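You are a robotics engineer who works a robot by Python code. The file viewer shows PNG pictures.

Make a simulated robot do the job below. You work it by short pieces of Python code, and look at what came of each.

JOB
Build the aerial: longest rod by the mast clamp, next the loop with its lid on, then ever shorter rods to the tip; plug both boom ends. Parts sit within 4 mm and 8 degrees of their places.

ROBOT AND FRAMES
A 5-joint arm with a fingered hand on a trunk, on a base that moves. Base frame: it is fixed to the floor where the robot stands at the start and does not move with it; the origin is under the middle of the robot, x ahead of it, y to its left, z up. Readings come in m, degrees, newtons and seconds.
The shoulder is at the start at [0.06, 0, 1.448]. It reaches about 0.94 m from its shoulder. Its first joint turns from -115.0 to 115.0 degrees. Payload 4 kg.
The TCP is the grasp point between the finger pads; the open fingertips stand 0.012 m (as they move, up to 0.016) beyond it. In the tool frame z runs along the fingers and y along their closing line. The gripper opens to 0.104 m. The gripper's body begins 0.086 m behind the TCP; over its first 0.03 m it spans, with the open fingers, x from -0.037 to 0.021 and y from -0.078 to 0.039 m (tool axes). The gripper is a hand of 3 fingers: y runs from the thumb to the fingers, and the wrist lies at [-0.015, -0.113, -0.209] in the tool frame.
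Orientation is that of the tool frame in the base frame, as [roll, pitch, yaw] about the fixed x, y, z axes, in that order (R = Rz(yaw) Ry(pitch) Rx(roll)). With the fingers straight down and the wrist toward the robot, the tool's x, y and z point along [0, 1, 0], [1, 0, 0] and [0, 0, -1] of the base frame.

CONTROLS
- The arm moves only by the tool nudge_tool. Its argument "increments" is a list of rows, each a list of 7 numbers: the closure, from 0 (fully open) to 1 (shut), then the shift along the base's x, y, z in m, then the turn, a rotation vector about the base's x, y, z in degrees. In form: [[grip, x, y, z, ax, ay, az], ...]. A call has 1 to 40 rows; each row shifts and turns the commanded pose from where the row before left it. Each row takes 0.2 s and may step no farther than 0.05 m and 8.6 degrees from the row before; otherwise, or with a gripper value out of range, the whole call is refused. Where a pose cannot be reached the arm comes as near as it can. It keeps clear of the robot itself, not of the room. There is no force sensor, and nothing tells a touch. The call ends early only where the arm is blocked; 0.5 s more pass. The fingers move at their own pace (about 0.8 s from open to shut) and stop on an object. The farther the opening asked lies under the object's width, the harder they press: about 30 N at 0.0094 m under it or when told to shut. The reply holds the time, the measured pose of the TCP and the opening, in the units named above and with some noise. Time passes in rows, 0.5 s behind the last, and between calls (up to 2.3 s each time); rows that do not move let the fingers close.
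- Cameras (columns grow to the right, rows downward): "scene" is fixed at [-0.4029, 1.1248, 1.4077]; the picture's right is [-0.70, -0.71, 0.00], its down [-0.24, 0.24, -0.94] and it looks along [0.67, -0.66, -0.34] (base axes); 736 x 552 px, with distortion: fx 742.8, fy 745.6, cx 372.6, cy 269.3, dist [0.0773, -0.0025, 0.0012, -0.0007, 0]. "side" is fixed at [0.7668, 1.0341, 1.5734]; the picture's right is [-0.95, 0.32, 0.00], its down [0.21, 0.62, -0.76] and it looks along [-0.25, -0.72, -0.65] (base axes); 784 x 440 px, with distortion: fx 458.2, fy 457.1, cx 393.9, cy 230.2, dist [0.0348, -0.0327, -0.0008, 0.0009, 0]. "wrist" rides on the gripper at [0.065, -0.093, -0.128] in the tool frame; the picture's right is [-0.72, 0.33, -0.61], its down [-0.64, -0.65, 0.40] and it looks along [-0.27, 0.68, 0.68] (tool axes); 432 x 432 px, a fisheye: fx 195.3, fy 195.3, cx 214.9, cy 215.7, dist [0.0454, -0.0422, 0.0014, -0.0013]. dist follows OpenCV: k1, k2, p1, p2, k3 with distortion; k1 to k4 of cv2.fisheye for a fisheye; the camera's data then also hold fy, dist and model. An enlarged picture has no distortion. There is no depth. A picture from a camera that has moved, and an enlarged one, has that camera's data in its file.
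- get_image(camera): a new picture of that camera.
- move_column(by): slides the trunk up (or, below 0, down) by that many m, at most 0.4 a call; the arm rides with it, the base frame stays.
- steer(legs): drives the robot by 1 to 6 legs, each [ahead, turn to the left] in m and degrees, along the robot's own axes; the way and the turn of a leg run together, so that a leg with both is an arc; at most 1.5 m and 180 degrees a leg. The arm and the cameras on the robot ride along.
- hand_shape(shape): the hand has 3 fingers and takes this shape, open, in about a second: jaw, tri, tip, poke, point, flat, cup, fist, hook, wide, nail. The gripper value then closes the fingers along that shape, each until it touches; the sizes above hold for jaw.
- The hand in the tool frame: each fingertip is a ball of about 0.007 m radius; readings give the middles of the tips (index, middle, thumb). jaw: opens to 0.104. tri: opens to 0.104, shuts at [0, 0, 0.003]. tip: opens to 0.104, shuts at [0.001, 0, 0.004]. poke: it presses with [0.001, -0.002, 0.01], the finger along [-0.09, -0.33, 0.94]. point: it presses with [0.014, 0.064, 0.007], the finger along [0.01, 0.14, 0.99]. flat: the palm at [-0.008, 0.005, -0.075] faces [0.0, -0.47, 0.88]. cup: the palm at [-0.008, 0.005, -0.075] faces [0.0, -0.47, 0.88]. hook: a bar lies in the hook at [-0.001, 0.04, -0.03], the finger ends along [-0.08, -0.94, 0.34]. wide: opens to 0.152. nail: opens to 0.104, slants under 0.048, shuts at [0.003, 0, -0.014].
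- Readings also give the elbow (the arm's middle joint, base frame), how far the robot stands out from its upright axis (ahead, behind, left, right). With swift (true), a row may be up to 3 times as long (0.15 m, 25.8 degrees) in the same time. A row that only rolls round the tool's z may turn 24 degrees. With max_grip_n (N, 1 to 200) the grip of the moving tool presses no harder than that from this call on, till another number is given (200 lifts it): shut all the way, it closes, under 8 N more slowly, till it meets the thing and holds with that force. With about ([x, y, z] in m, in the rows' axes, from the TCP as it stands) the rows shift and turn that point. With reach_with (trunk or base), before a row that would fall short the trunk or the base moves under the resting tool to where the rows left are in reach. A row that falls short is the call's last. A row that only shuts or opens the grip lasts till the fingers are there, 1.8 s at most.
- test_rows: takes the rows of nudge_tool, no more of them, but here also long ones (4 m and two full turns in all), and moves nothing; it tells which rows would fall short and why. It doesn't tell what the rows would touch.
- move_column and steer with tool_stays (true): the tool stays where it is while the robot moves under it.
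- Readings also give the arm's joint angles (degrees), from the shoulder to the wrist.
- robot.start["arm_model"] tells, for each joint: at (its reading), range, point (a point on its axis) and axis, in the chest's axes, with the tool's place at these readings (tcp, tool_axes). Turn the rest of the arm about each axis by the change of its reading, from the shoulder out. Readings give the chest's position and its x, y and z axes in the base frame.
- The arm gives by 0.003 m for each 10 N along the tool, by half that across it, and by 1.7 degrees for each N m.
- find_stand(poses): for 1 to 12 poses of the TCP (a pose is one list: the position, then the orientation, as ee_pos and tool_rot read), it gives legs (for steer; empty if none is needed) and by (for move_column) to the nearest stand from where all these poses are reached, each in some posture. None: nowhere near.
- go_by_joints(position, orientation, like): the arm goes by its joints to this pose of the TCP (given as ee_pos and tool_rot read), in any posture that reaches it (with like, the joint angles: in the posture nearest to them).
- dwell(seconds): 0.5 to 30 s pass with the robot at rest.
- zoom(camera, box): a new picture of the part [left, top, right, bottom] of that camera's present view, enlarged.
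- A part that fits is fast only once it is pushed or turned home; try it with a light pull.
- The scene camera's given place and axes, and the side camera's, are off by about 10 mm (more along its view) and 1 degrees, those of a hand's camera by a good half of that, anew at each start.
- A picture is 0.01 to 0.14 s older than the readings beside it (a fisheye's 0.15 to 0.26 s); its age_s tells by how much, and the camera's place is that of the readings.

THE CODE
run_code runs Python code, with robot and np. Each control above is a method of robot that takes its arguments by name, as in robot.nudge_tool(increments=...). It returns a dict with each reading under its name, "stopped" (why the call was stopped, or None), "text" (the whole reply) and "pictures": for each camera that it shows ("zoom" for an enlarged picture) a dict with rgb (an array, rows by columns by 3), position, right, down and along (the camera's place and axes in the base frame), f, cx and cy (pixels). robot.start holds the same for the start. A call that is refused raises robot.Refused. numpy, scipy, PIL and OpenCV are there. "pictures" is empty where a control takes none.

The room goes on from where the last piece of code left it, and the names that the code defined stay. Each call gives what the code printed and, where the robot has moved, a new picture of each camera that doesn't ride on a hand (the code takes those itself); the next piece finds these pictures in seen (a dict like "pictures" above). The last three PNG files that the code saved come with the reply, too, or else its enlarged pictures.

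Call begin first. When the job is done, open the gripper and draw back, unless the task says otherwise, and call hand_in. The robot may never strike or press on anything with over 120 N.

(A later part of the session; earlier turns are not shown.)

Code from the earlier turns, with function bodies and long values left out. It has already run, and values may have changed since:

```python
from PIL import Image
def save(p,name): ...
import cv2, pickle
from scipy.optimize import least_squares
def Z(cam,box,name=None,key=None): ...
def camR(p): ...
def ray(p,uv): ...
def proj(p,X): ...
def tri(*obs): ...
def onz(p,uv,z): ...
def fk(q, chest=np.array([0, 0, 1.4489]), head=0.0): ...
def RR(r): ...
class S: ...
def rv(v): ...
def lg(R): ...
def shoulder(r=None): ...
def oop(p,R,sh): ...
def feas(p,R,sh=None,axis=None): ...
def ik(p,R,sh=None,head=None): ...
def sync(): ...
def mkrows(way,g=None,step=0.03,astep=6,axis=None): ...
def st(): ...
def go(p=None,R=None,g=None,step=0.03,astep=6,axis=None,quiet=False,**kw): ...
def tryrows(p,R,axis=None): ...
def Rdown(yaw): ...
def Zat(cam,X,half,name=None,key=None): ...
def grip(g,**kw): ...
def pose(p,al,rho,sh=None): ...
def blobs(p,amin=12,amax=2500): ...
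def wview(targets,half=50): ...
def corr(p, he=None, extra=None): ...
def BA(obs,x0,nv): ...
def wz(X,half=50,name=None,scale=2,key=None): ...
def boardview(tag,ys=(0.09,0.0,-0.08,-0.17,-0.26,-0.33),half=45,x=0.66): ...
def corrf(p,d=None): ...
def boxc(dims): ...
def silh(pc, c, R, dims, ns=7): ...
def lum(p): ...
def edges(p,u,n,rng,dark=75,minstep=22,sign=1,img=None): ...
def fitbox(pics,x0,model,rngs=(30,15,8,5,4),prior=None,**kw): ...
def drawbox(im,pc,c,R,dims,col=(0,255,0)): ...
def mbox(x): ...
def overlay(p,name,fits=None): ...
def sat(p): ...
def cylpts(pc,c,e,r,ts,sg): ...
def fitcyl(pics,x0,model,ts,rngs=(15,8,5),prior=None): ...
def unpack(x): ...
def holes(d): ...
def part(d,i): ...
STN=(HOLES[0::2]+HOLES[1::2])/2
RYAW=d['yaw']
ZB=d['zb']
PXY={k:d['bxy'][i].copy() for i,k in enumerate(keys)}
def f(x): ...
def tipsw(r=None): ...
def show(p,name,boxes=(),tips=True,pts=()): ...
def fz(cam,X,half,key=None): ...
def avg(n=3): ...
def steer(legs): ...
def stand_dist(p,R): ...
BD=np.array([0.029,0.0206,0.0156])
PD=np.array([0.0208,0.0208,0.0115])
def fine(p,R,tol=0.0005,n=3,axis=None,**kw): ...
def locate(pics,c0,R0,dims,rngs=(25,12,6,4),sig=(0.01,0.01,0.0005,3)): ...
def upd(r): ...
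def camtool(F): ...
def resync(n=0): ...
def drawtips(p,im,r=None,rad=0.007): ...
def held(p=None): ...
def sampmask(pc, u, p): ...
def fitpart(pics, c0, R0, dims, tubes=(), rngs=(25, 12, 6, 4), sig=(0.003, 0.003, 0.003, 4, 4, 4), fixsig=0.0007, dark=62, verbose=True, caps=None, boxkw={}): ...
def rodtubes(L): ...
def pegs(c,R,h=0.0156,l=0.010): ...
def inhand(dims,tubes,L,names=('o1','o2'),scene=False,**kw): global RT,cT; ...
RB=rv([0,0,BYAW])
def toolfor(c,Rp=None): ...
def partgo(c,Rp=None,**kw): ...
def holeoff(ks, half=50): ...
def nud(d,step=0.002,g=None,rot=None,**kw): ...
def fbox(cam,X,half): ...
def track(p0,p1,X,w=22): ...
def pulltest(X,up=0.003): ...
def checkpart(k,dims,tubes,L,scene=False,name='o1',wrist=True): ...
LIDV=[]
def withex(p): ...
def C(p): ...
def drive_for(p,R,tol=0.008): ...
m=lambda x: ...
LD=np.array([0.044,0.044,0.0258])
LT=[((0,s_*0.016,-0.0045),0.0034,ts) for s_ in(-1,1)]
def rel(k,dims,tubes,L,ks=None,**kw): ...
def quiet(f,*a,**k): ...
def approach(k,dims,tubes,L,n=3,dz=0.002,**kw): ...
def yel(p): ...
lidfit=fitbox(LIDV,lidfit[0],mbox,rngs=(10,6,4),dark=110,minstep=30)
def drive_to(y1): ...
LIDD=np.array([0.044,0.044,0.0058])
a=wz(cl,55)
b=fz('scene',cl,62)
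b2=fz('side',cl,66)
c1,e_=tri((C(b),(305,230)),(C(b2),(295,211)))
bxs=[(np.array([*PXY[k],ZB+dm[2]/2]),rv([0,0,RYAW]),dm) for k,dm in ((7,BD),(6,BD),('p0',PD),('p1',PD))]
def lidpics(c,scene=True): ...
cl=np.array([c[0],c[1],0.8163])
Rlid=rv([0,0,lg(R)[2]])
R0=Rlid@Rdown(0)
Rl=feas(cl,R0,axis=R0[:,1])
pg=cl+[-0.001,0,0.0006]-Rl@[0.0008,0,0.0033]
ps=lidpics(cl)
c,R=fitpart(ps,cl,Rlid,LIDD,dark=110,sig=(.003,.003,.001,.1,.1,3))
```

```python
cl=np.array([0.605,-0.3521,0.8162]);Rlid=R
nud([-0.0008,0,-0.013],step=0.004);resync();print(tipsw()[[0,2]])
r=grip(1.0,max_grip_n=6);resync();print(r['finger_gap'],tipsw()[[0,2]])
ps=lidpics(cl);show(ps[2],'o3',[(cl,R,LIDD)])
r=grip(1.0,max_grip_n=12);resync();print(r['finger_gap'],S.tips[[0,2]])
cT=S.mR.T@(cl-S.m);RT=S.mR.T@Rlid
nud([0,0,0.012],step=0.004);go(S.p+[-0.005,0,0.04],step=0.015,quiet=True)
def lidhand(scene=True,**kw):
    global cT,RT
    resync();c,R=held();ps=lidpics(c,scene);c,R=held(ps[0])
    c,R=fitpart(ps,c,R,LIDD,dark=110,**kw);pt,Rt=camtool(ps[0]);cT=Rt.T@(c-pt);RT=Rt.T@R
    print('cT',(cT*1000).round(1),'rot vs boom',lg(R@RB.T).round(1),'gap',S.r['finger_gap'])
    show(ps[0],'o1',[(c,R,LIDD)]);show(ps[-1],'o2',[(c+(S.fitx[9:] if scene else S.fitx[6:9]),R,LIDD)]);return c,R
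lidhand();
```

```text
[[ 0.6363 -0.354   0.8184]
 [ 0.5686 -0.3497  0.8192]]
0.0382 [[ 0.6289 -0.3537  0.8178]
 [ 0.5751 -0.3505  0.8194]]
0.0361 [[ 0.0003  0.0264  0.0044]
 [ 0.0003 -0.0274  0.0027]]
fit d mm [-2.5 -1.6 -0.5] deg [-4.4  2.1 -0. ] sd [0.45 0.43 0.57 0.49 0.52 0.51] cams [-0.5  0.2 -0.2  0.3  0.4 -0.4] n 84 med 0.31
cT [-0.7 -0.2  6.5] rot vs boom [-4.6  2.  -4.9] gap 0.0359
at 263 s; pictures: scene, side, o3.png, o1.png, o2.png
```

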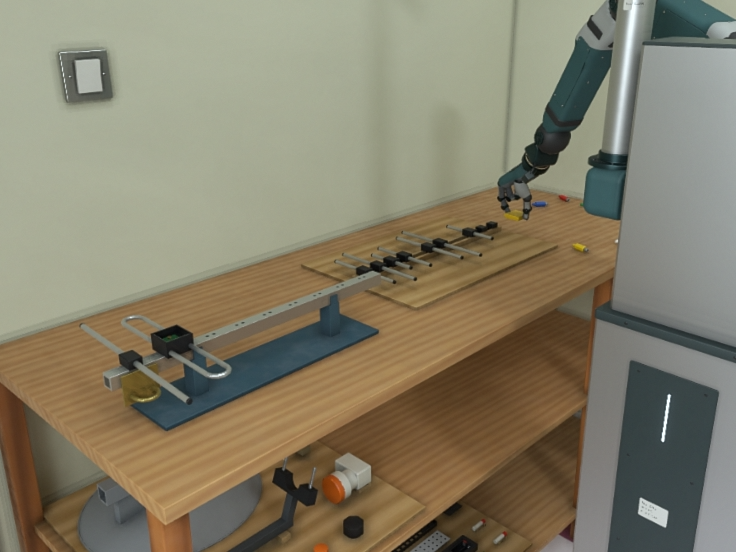

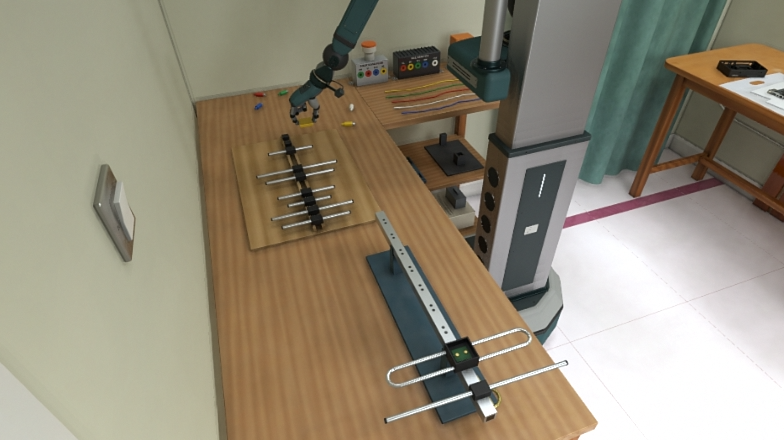

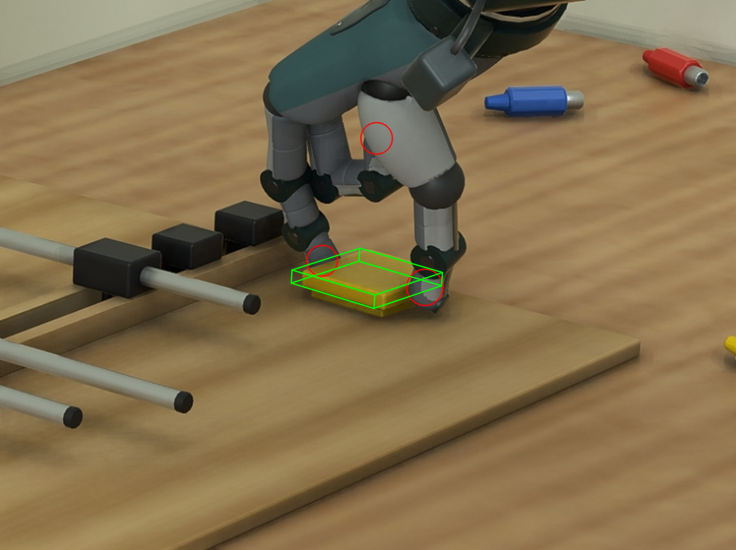

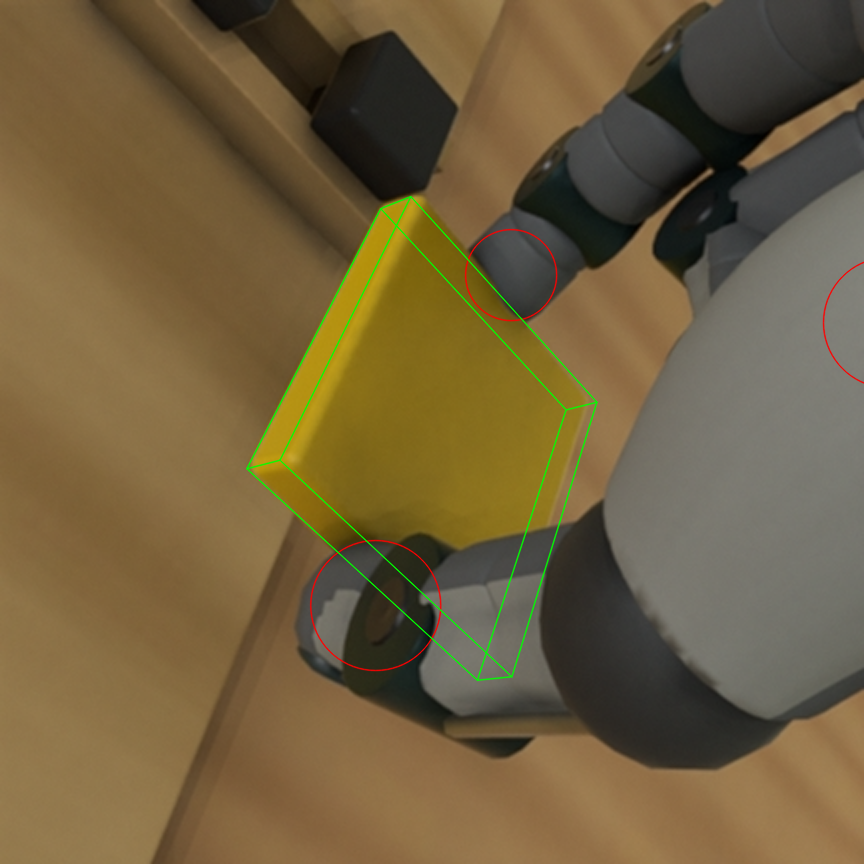

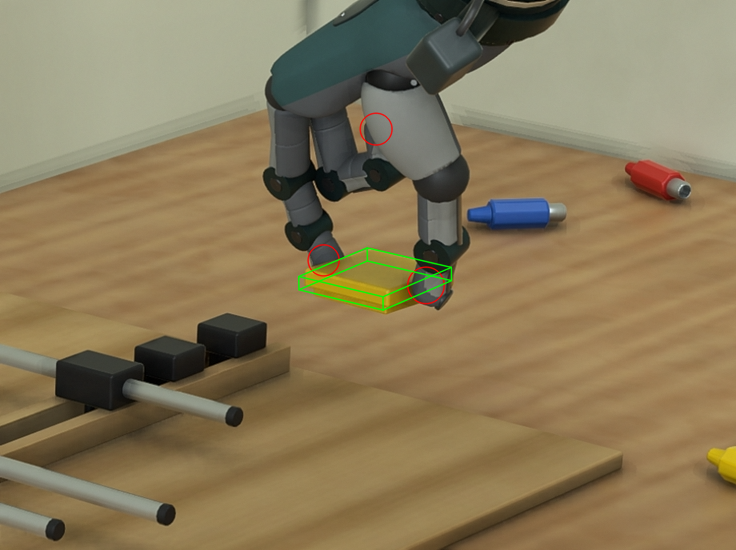

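```python
go(S.p+[0,0,0.09],step=0.02,quiet=True);resync();c,R=held()
ps=lidpics(c)
def crop(p,X,w,scale):
    u,v=np.round(proj(C(p),X)[0]).astype(int);q=dict(p);q.pop('L',None);q.pop('Sat',None)
    M=np.array([[scale,0,-(u-w)*scale+(scale-1)/2],[0,scale,-(v-w)*scale+(scale-1)/2]],float)
    q['rgb']=cv2.warpAffine(np.asarray(p['rgb']),M,(2*w*scale,2*w*scale),flags=cv2.INTER_CUBIC);q['f']=p['f']*scale;q['cx']=p['cx']*scale+M[0,2];q['cy']=p['cy']*scale+M[1,2];return q
q1=crop(ps[1],c,100,4);q2=crop(ps[2],c,100,4)
save(ps[0],'o1.png');save(q1,'o2.png');save(q2,'o3.png')
```

```text
at 264 s; pictures: scene, side, o1.png, o2.png, o3.png
```

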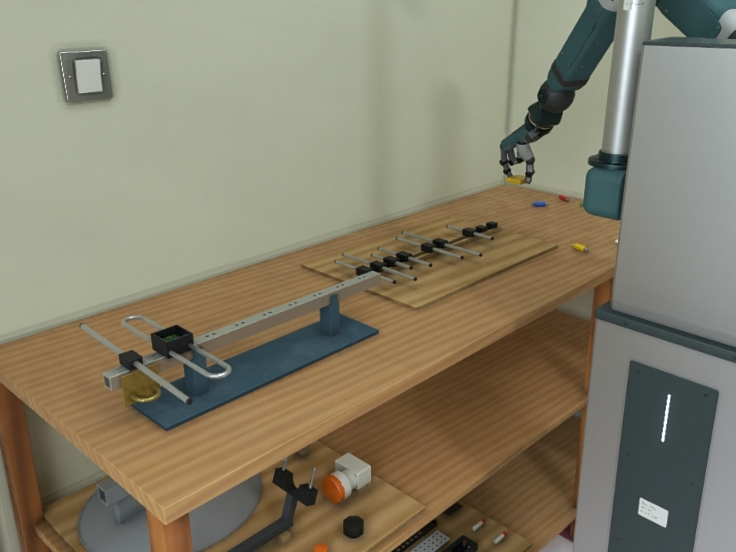

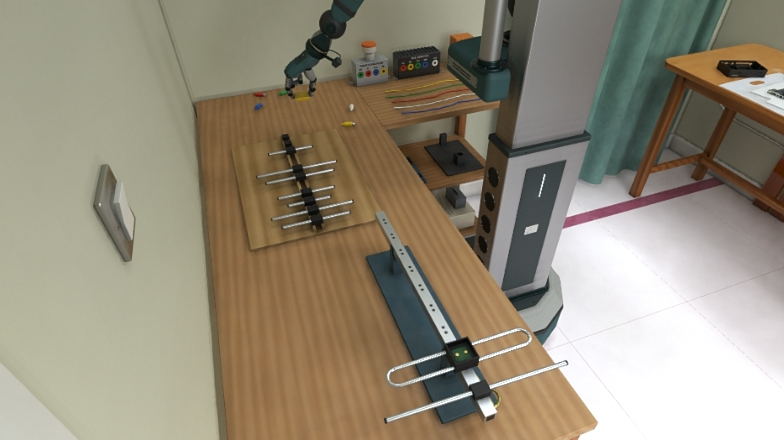

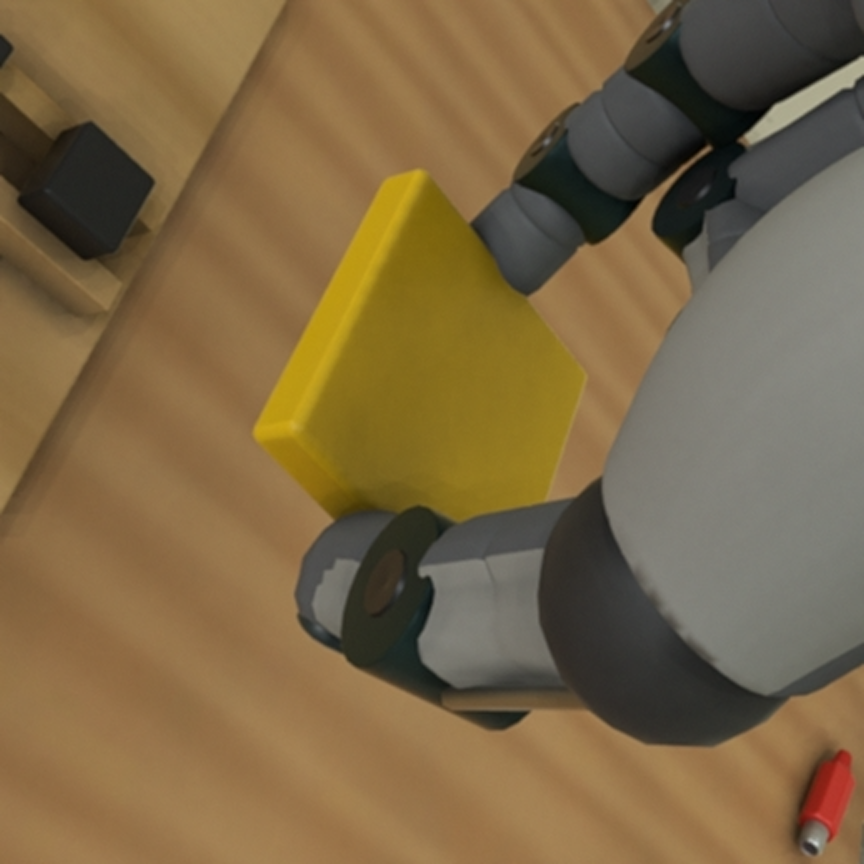

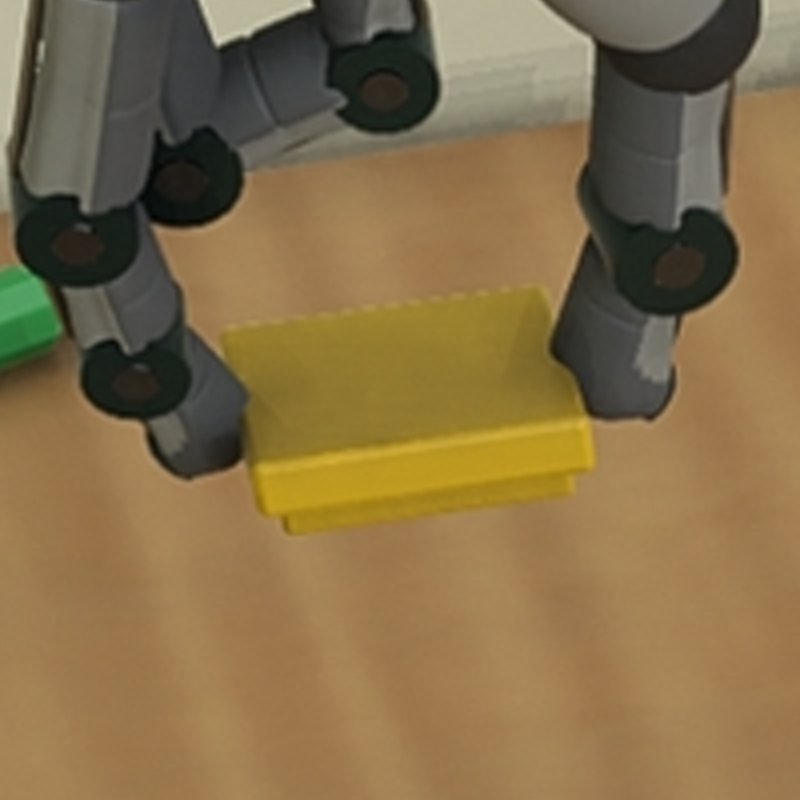

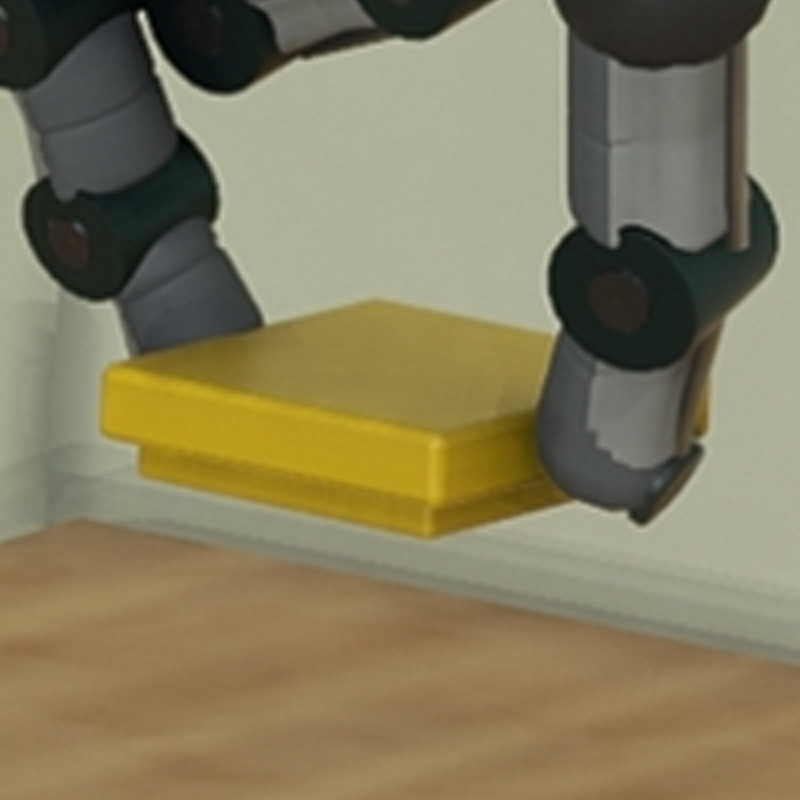

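```python
cs=[(q1,[(1,1,0,254,462),(-1,1,0,587,417),(1,-1,0,221,330),(-1,-1,0,545,287),(1,1,1,263,517),(-1,1,1,596,468),(1,1,2,287,535),(-1,1,2,576,491)]),
(q2,[(1,1,0,103,366),(-1,1,0,438,433),(1,-1,0,375,298),(1,1,1,103,437),(-1,1,1,438,505),(1,1,2,139,476),(-1,1,2,429,539)]),
(ps[0],[(1,1,0,423,168),(-1,1,0,297,430),(1,-1,0,589,375),(1,1,1,388,177),(-1,1,1,251,434)])]
c,R=held(ps[0])
def f(x):
    res=[];Rx=rv(x[3:6])@R;w,h,wl,hl=x[12:16]
    for i,(p_,L_) in enumerate(cs):
        cc=c+x[:3]+(x[6+3*i:9+3*i] if i<2 else 0)
        X=np.array([[sx*(w if k<2 else wl)/2,sy*(w if k<2 else wl)/2,[h/2,-h/2,-h/2-hl][k]] for sx,sy,k,u,v in L_])
        res.append((proj(C(p_),cc+X@Rx.T)-np.array(L_)[:,3:]).ravel()/2.5)
    return np.r_[np.concatenate(res),x[6:12]/0.0008]
s=least_squares(f,np.r_[np.zeros(12),.044,.006,.038,.005],x_scale='jac');print(s.x,np.abs(s.fun).max())
c=c+s.x[:3];R=rv(s.x[3:6])@R;pt,Rt=camtool(ps[0]);cT=Rt.T@(c-pt);RT=Rt.T@R;print(cT,lg(R@RB.T))
```

```text
[-0.0005  0.0016  0.0009  5.0287 -0.9505 -0.1947 -0.0001  0.0001 -0.0002 -0.0005 -0.0002 -0.0009  0.043   0.0072  0.0374  0.0042] 1.3766426734877313
[ 0.0006 -0.0008  0.0053] [ 0.444   1.1942 -5.02  ]
at 264 s; pictures: none, as the robot has not moved
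```

```python
def yel(p):
    a=np.asarray(p['rgb']).astype(np.float32);return cv2.GaussianBlur(255*(1-np.clip((a[...,1]-a[...,2])/(a[...,1]+25),0,1)),(0,0),1.0)
LIDD=np.array([0.0436,0.0436,0.0068])
def lidhand(scene=False,**kw):
    global cT,RT
    resync();c,R=held();ps=lidpics(c,scene);c,R=held(ps[0])
    c,R=fitpart(ps,c,R,LIDD,dark=140,rngs=(14,8,5,4),sig=(.002,.002,.002,2,2,2),**kw);pt,Rt=camtool(ps[0]);cT=Rt.T@(c-pt);RT=Rt.T@R
    print('cT',(cT*1000).round(1),'rot vs boom',lg(R@RB.T).round(1),'gap',S.r['finger_gap'])
    S.ps=ps;return c,R
Rbox=rv([-0.3,0.4,-0.8])@RB;cbox=STN[1]+[0.0003,0,LD[2]/2]
ct=cbox+[0,0,LD[2]/2+0.0034]
go(S.p+[-0.07,0.03,0.03],quiet=True);resync()
drive_for(*toolfor(ct,Rbox))
partgo(ct+[0,0,0.035],Rbox,step=0.02)
c,R=lidhand();print((c-ct)*1000)
show(S.ps[0],'o1',[(c,R,LIDD),(cbox,Rbox,LD)]);show(S.ps[1],'o2',[(c+S.fitx[6:9],R,LIDD),(cbox,Rbox,LD)])
```

```text
base [-0.0243, 0.8682, -88.8] tcp [0.5155 0.5968 0.994 ]
base [-0.0222, 0.8787, -88.8] tcp [0.5145 0.6088 0.9937]
stand error 0.0012
t 273.9 pos [0.5174, 0.6386, 0.9623] err mm [ 0.5 -0.2  0.8] rot err [-0.1  0.1  0. ] gap 0.0368 q [-70.4, 40.5, 0.0, 112.0, 0.0, -12.9, -23.8] base [-0.0221, 0.8787, -88.8] chest z 1.2296
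fit d mm [ 0.1 -0.4 -0.9] deg [-0.  -0.7  0.4] sd [0.39 0.34 0.42 0.4  0.45 0.45] cams [-0.2 -0.   0.   0.   0.   0. ] n 79 med 0.24
cT [ 0.4 -0.7  6.2] rot vs boom [-0.5 -0.2 -0.4] gap 0.0368
[ 1.2226 -1.1085 33.7666]
at 274 s; pictures: scene, side, o1.png, o2.png
```

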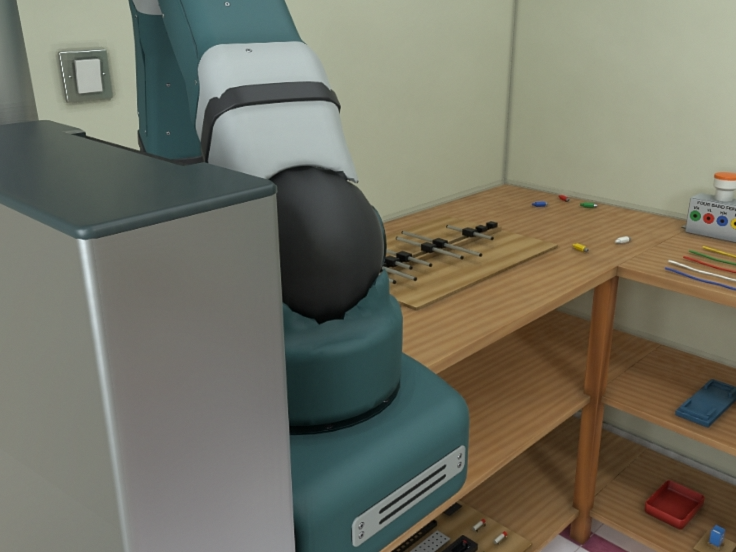

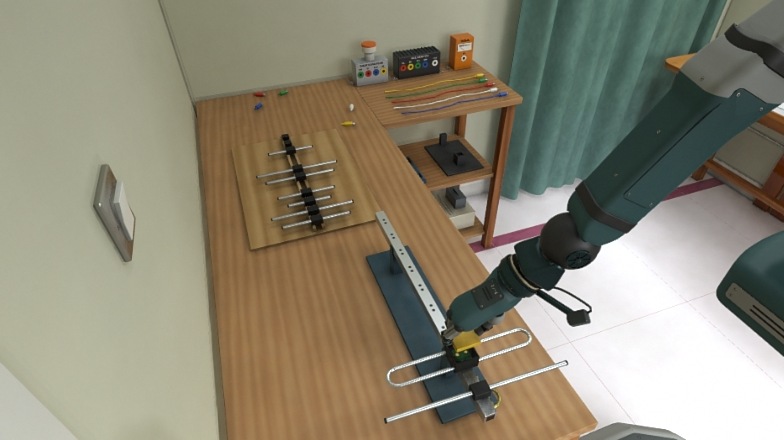

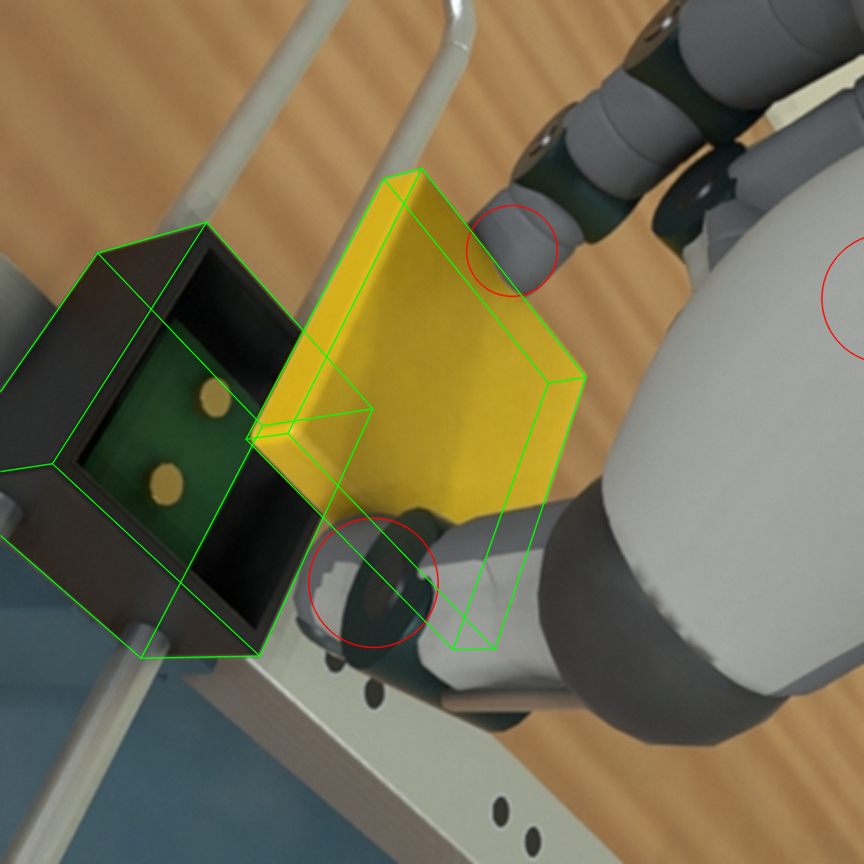

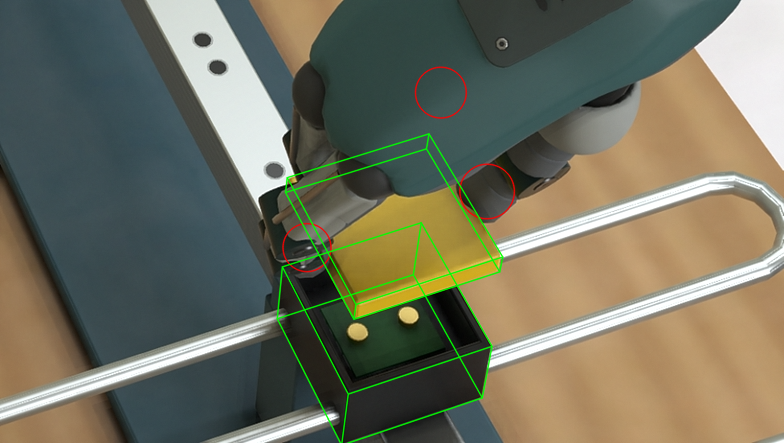

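```python
def lidrel():
    c,R=quiet(lidhand);xs=S.fitx[6:9].copy();ps=S.ps
    qs=[{k:v for k,v in p_.items() if k!='L'} for p_ in ps]+[wz(cbox+s_*RB[:,0]*0.075,55) for s_ in(-1,1)]
    cb,Rb=fitpart(qs,cbox,Rbox,LD,LT,rngs=(12,6,4),sig=(.001,.001,.001,.2,.2,.2),dark=80,verbose=False);xb=S.fitx[6:9].copy()
    off=np.array([0,0,LD[2]/2+0.0034]);ew=c-cb-off;es=c+xs-cb-xb-off
    S.erot=lg(R@Rbox.T);print('lid-box mm wrist',(ew*1000).round(1),'side',(es*1000).round(1),'box off',((cb-cbox)*1000).round(1),'rot',S.erot.round(1),'gap',S.r['finger_gap'])
    show(ps[0],'o1',[(c,R,LIDD)]);show(ps[1],'o2',[(c+xs,R,LIDD)])
    return (ew+es)/2
partgo(ct+[0,0,0.016],Rbox,step=0.01)
es=[]
for i in range(3):
    if i:nud([0,0,-0.004])
    es.append(lidrel()+[0,0,0.004*i])
e=np.mean(es,0)-[0,0,0.008];print(e*1000)
```

```text
t 275.2 pos [0.5181, 0.6381, 0.9419] err mm [ 1.3 -1.  -1.5] rot err [-0.2 -0.1  0.1] gap 0.0368 q [-70.4, 43.1, 0.0, 111.2, 0.0, -14.2, -23.6] base [-0.0221, 0.8787, -88.8] chest z 1.2296
lid-box mm wrist [ 0.1 -0.5 15.6] side [-0.  -0.5 15.7] box off [-0.3  0.2 -1.2] rot [-0.9 -0.4 -0. ] gap 0.0368
lid-box mm wrist [ 0.1  0.1 13.1] side [ 0.2  0.  13.3] box off [ 0.5 -0.2 -0.7] rot [-1.   0.4 -0.4] gap 0.0367
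lid-box mm wrist [-1.8  0.7  8.5] side [-1.   0.4  8.5] box off [ 1.4 -0.5  0. ] rot [-0.7 -1.1 -1.6] gap 0.0363
[-0.4308  0.0419  8.446 ]
at 278 s; pictures: scene, side, o1.png, o2.png
```

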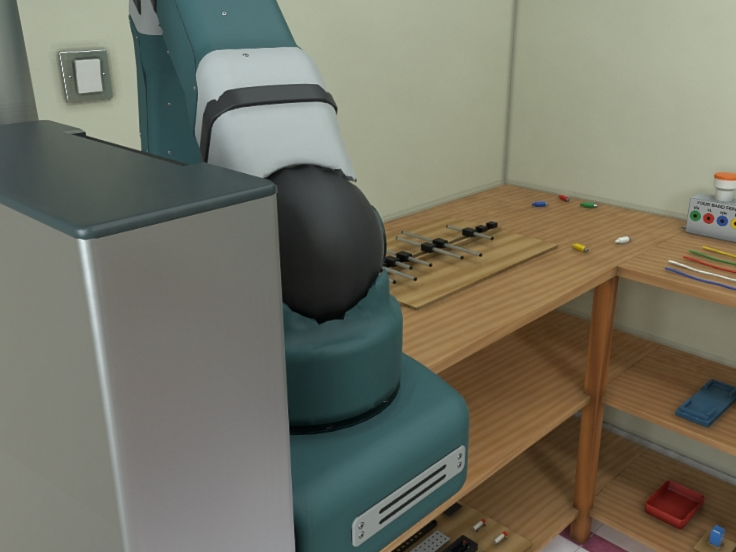

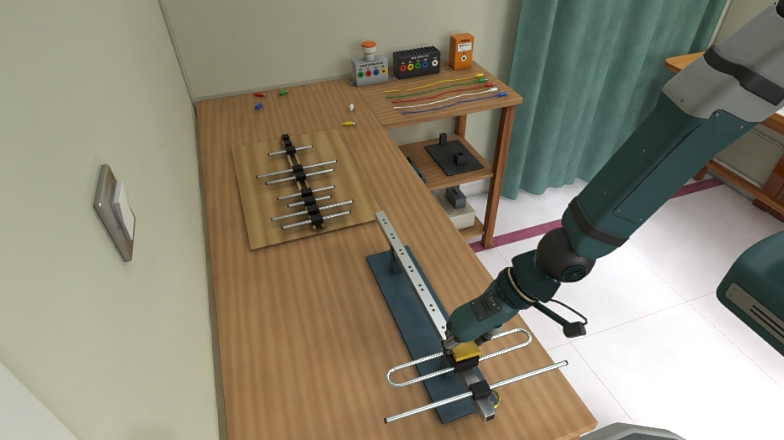

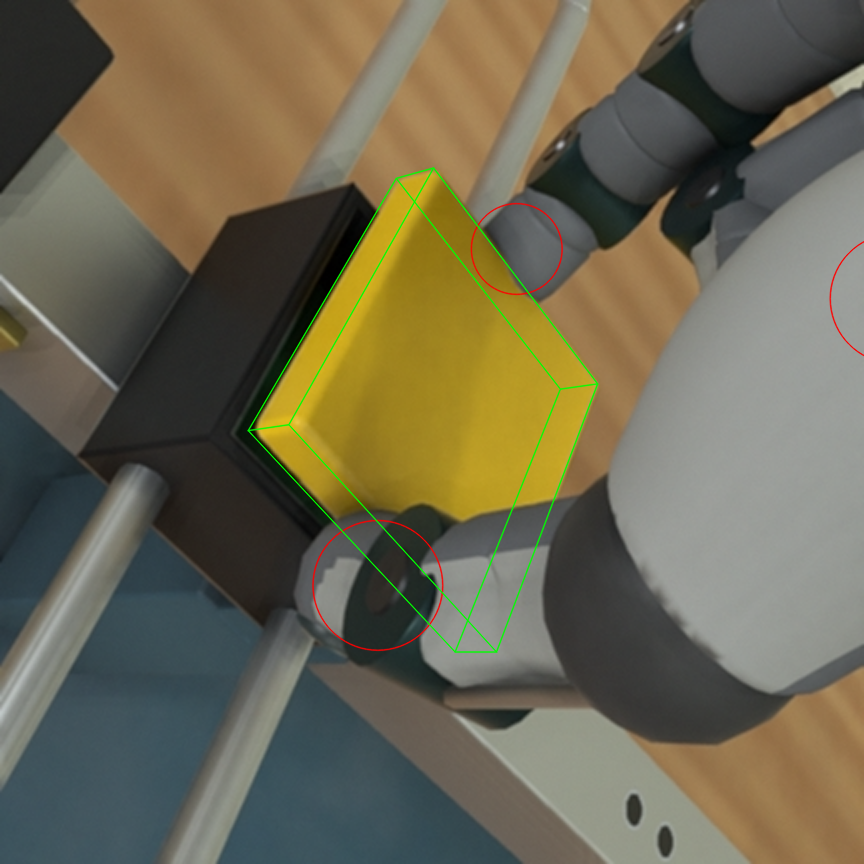

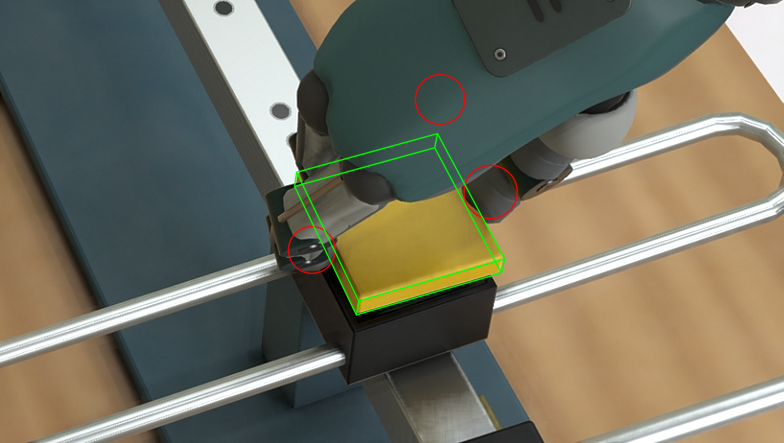

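```python
def yel(p):
    a=cv2.GaussianBlur(np.asarray(p['rgb']).astype(np.float32),(0,0),1.0);return 255*(1-np.clip((a[...,1]-a[...,2]-0.25*a[...,0])/90,0,1)*0.7)
nud([0.0001,0,-0.006],step=0.0015);lidrel()
nud([0,0,-0.003],step=0.001);lidrel()
```

```text
lid-box mm wrist [-0.8 -0.3  1.8] side [-0.1 -0.4  1.8] box off [ 1.1 -0.4 -0.7] rot [-0.1  1.3  0.1] gap 0.0363
lid-box mm wrist [-0.6 -0.5  0.8] side [-0.1 -0.6  0.9] box off [ 1.  -0.2 -0.7] rot [0.3 0.5 0. ] gap 0.0363
at 281 s; pictures: scene, side, o1.png, o2.png
```

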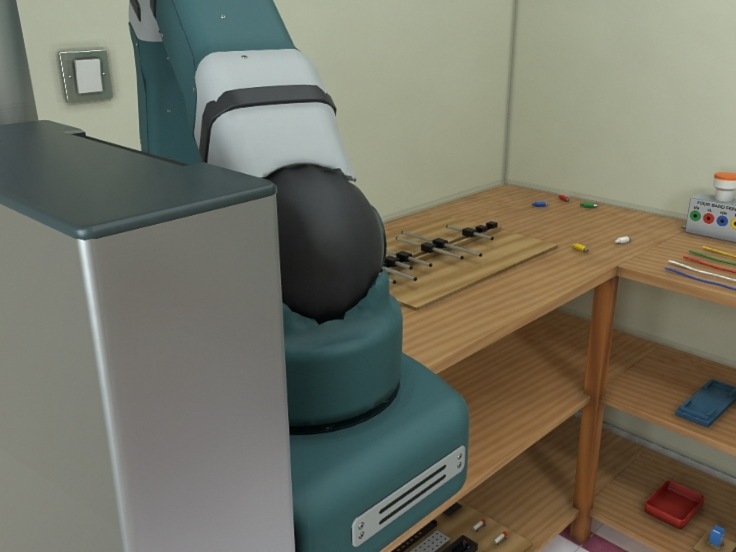

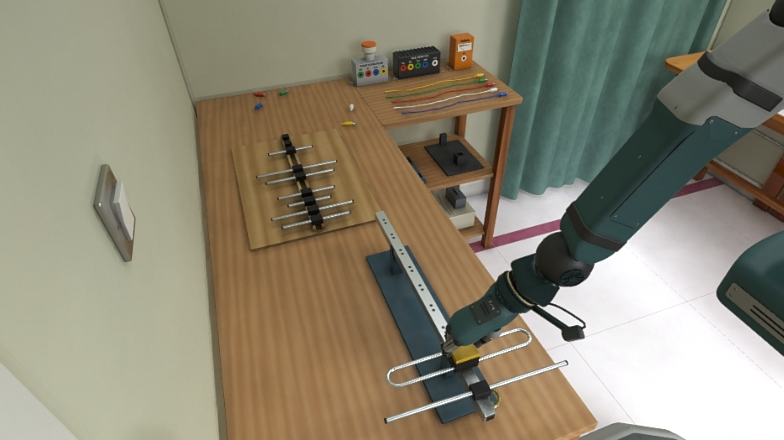

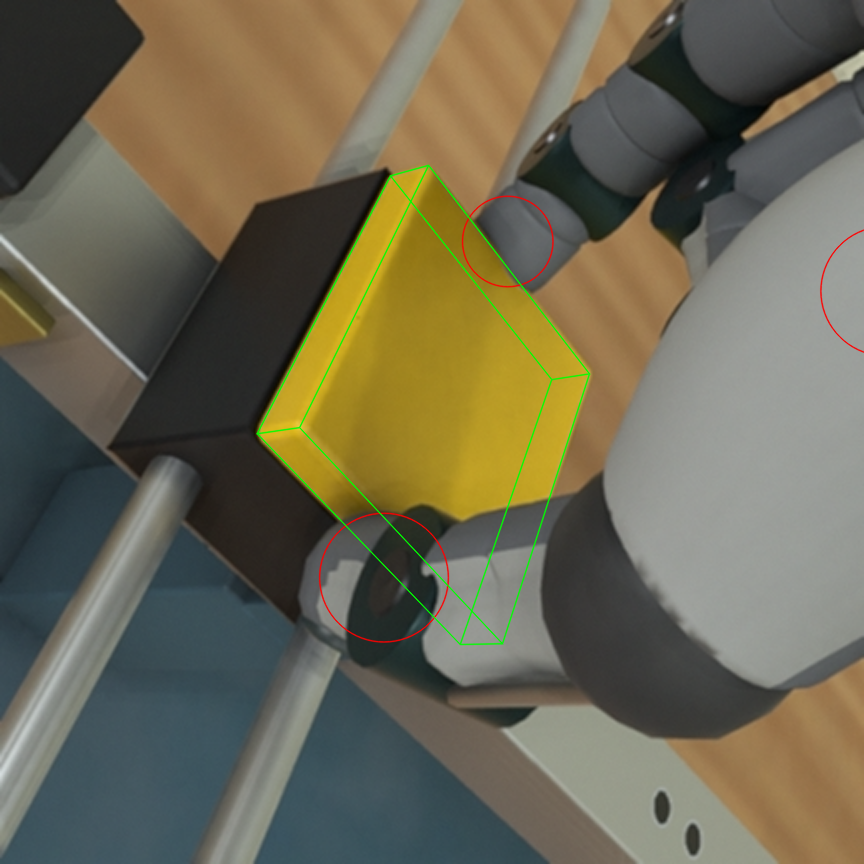

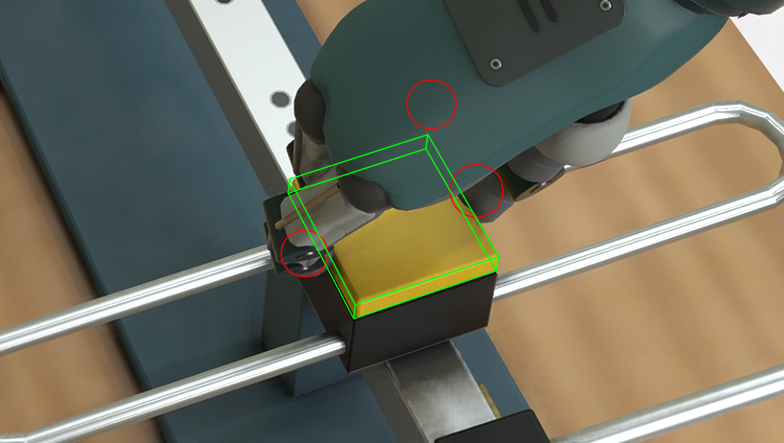

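```python
nud([0,0,-0.001]);nud([0,0,0.002]);grip(0.42,max_grip_n=20);resync()
go(S.p+[0,0,0.035],step=0.008,quiet=True);resync();Rpress=S.R.copy()
def lidcheck():
    ps=lidpics(ct,False);c,R=fitpart(ps,ct,Rbox,LIDD,dark=140,rngs=(14,8,5,4),sig=(.002,.002,.002,2,2,2),verbose=False);xs=S.fitx[6:9].copy()
    qs=[{k:v for k,v in p_.items() if k!='L'} for p_ in ps]+[wz(cbox+s_*RB[:,0]*0.075,55) for s_ in(-1,1)]
    cb,Rb=fitpart(qs,cbox,Rbox,LD,LT,rngs=(12,6,4),sig=(.001,.001,.001,.5,.5,.5),dark=80,verbose=False)
    print('lid-box mm',((c-cb-[0,0,LD[2]/2+0.0034])*1000).round(1),'rot',lg(R@Rb.T).round(1),'box rot',lg(Rb@RB.T).round(1));return ps
ps=lidcheck();save(ps[0],'o1.png')
grip(1.0);resync();print(S.tips)
top=ct+[0,0,0.0034]
tipc=S.tips[[0,2]].mean(0);pp=top+[0,0,0.0085]-Rpress@tipc
go(pp+[0,0,0.006],Rpress,step=0.008,quiet=True);resync();pa=S.p.copy();print(tipsw()[[0,2]]-top)
for i in range(5):
    nud([0,0,-0.003],step=0.0015);print(i,((np.array(S.r['ee_pos'])-pa)*1000).round(1),((tipsw()[[0,2]]-top)*1000).round(1).tolist())
show(wz(ct,55),'o2');show(fz('side',ct,66),'o3')
```

```text
lid-box mm [-0.1 -1.1 -0. ] rot [ 0.5 -0.  -0. ] box rot [-0.6  0.1 -0.6]
[[ 0.002   0.0012  0.0033]
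 [-0.0088 -0.0042 -0.0519]
 [-0.0018 -0.0075  0.0028]]
[[ 0.0065  0.0005  0.0127]
 [-0.0015 -0.0066  0.0153]]
0 [-0.3  0.3 -2. ] [[-5.5, 4.8, 15.6], [7.7, -4.8, 18.3]]
1 [ 1.  -1.6 -5.2] [[-0.9, 1.0, 10.5], [8.1, -7.9, 15.5]]
2 [ 2.3 -1.6 -4.4] [[-1.1, 2.2, 11.3], [9.7, -6.1, 15.4]]
3 [ 3.6 -1.2 -6.1] [[-2.3, 3.8, 11.8], [13.1, -6.3, 14.7]]
4 [ 2.  -1.  -7.3] [[-3.6, 3.4, 9.5], [8.4, -6.3, 12.6]]
at 297 s; pictures: scene, side, o1.png, o2.png, o3.png
```

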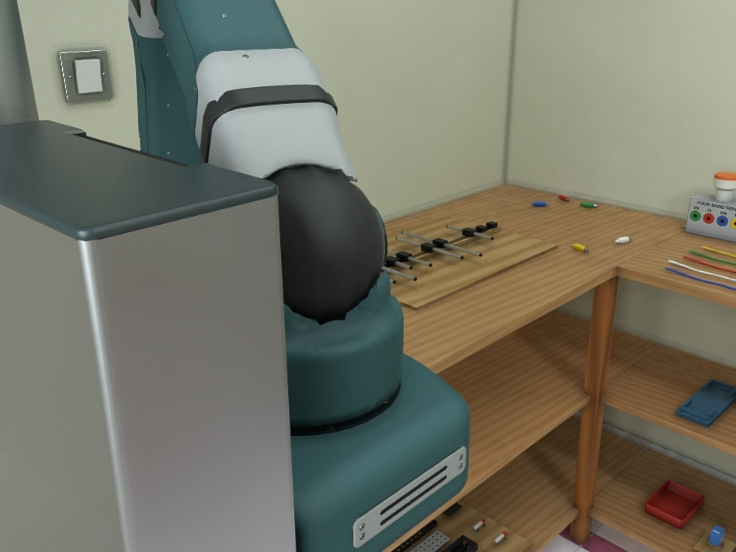

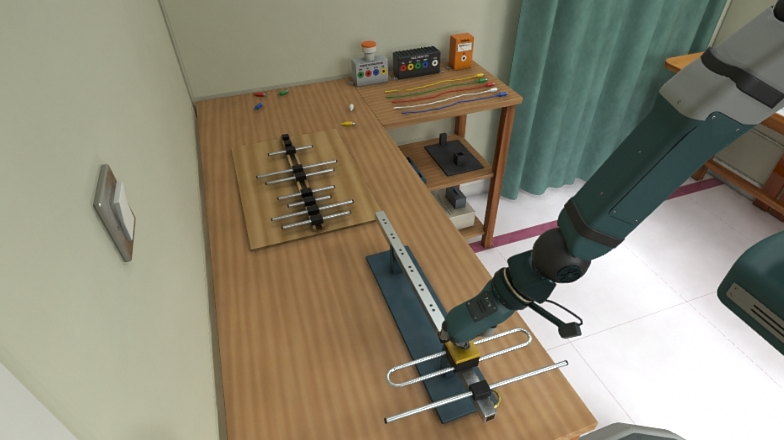

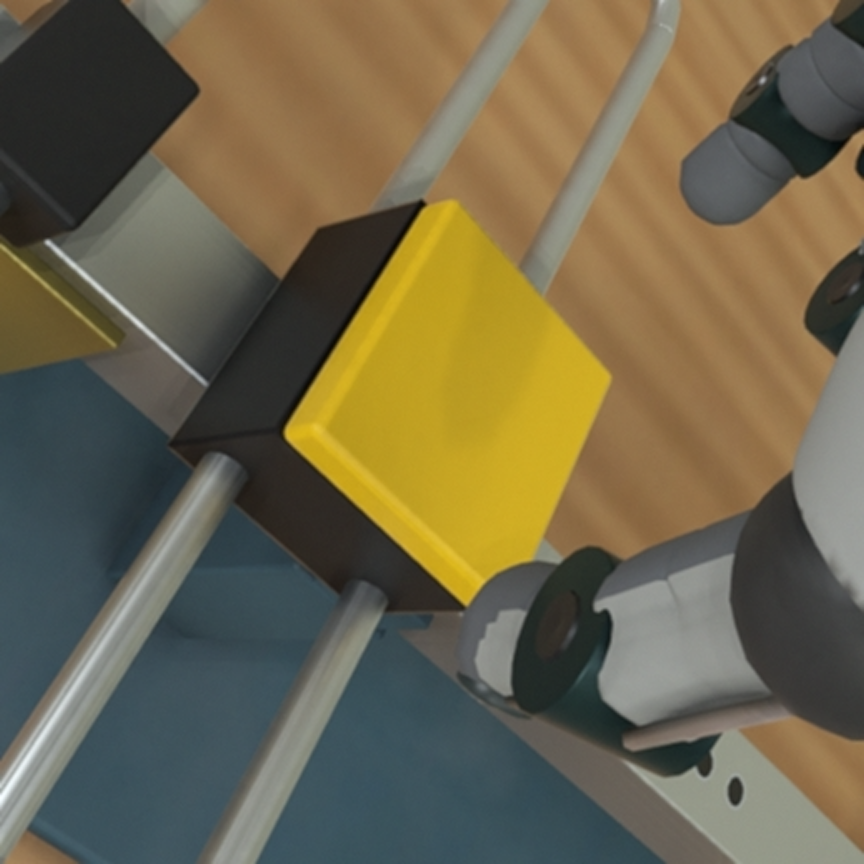

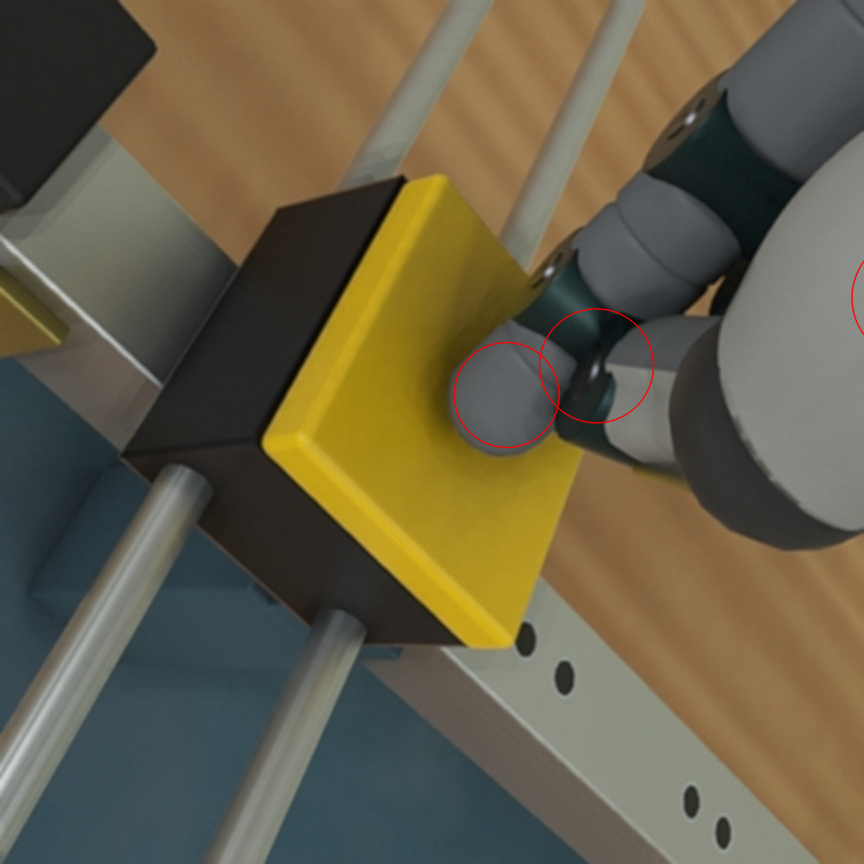

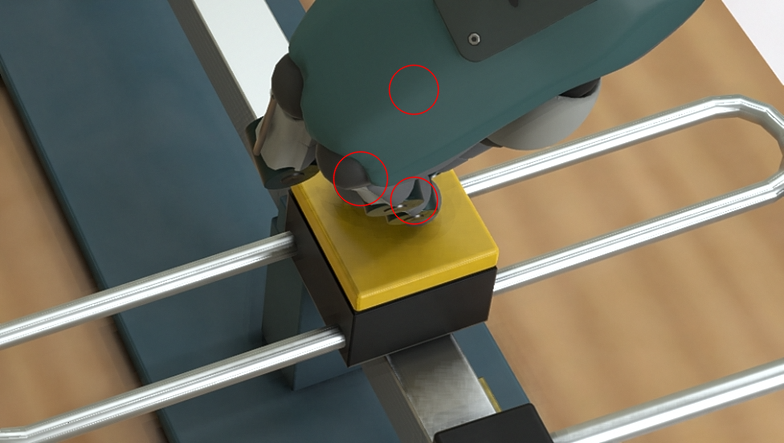

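```python
nud([0,0,0.015],step=0.003);resync();go(S.p+[0,0,0.025],quiet=True);grip(0.42);resync();print(S.tips)
ps=lidcheck()
pg=ct+[0,-0.0005,0.0012]-Rpress@[0.0008,0,0.0033]
go(pg+[0,0,0.015],Rpress,step=0.01,quiet=True);resync();go(pg,Rpress,step=0.005,quiet=True)
grip(1.0,max_grip_n=7);grip(1.0,max_grip_n=15);resync();print(S.r['finger_gap'],(tipsw()[[0,2]]-ct)*1000)
X=ct+Rbox@[-0.021,0.0215,0]
p0,p1=pulltest(X,0.0022)
Image.fromarray(np.vstack([p0['rgb'],p1['rgb']])).save('o1.png')
```

```text
[[ 0.      0.0364  0.0035]
 [-0.0087 -0.0037 -0.0474]
 [ 0.0005 -0.0372  0.0032]]
lid-box mm [-0.4 -0.7  0.4] rot [1.1 0.4 0.2] box rot [-0.6  0.2 -0.7]
0.0371 [[ 25.7414   0.042   -0.4112]
 [-27.0691  -1.0794   1.7051]]
pull: px, rise mm, match (array([ 0.4, -0.3]), 0.18, 1.0) tcp [ 0.3145 -0.1226  1.674 ]
back: (array([ 0.4, -0.3]), 0.18, 1.0)
at 309 s; pictures: scene, side, o1.png
```

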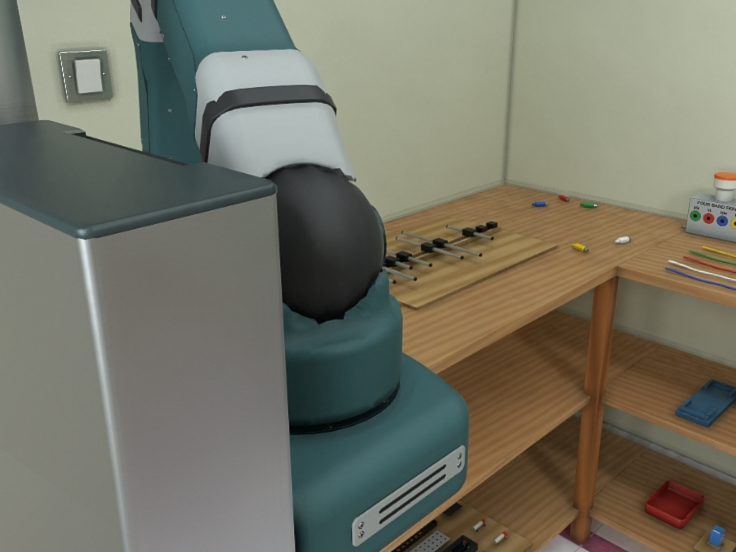

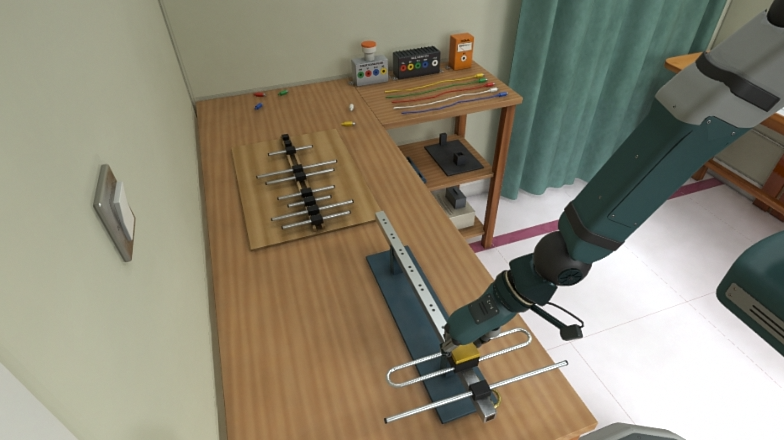

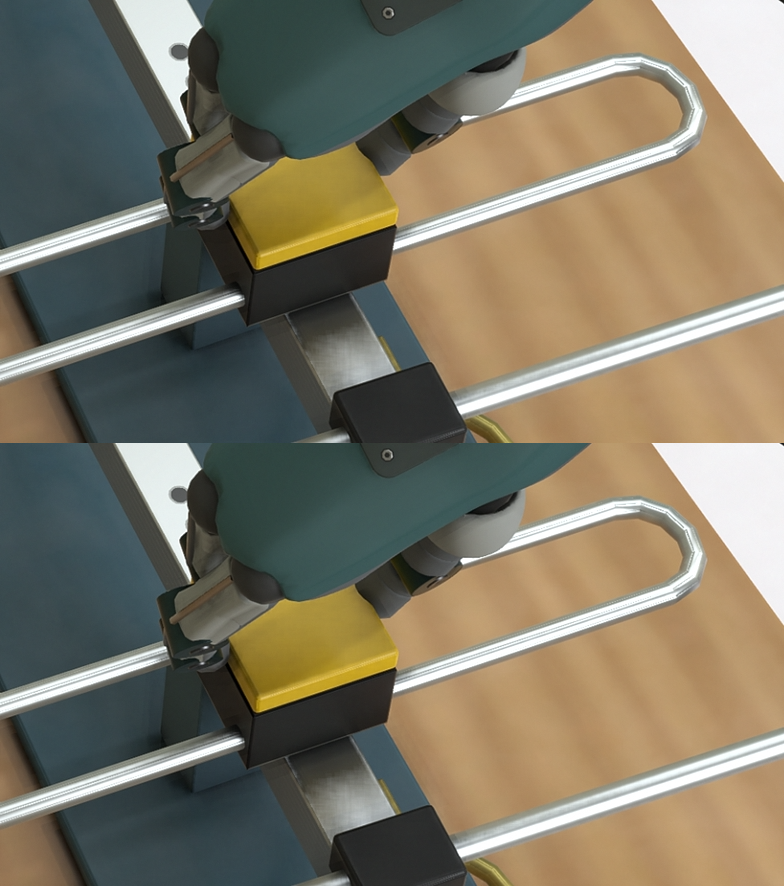

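```python
nud([0,0,-0.003],step=0.0015);nud([0,0,0.003],step=0.0015)
grip(0.42,max_grip_n=20);resync();go(S.p+[0,0,0.035],step=0.008,quiet=True);resync()
ps=lidcheck();save(ps[0],'o1.png');save(ps[1],'o2.png')
go(S.p+[0,0,0.05],quiet=True)
```

```text
lid-box mm [-0.7 -0.5  0.8] rot [ 1.2  0.7 -0.1] box rot [-0.5  0.3 -0.6]
at 315 s; pictures: scene, side, o1.png, o2.png
```

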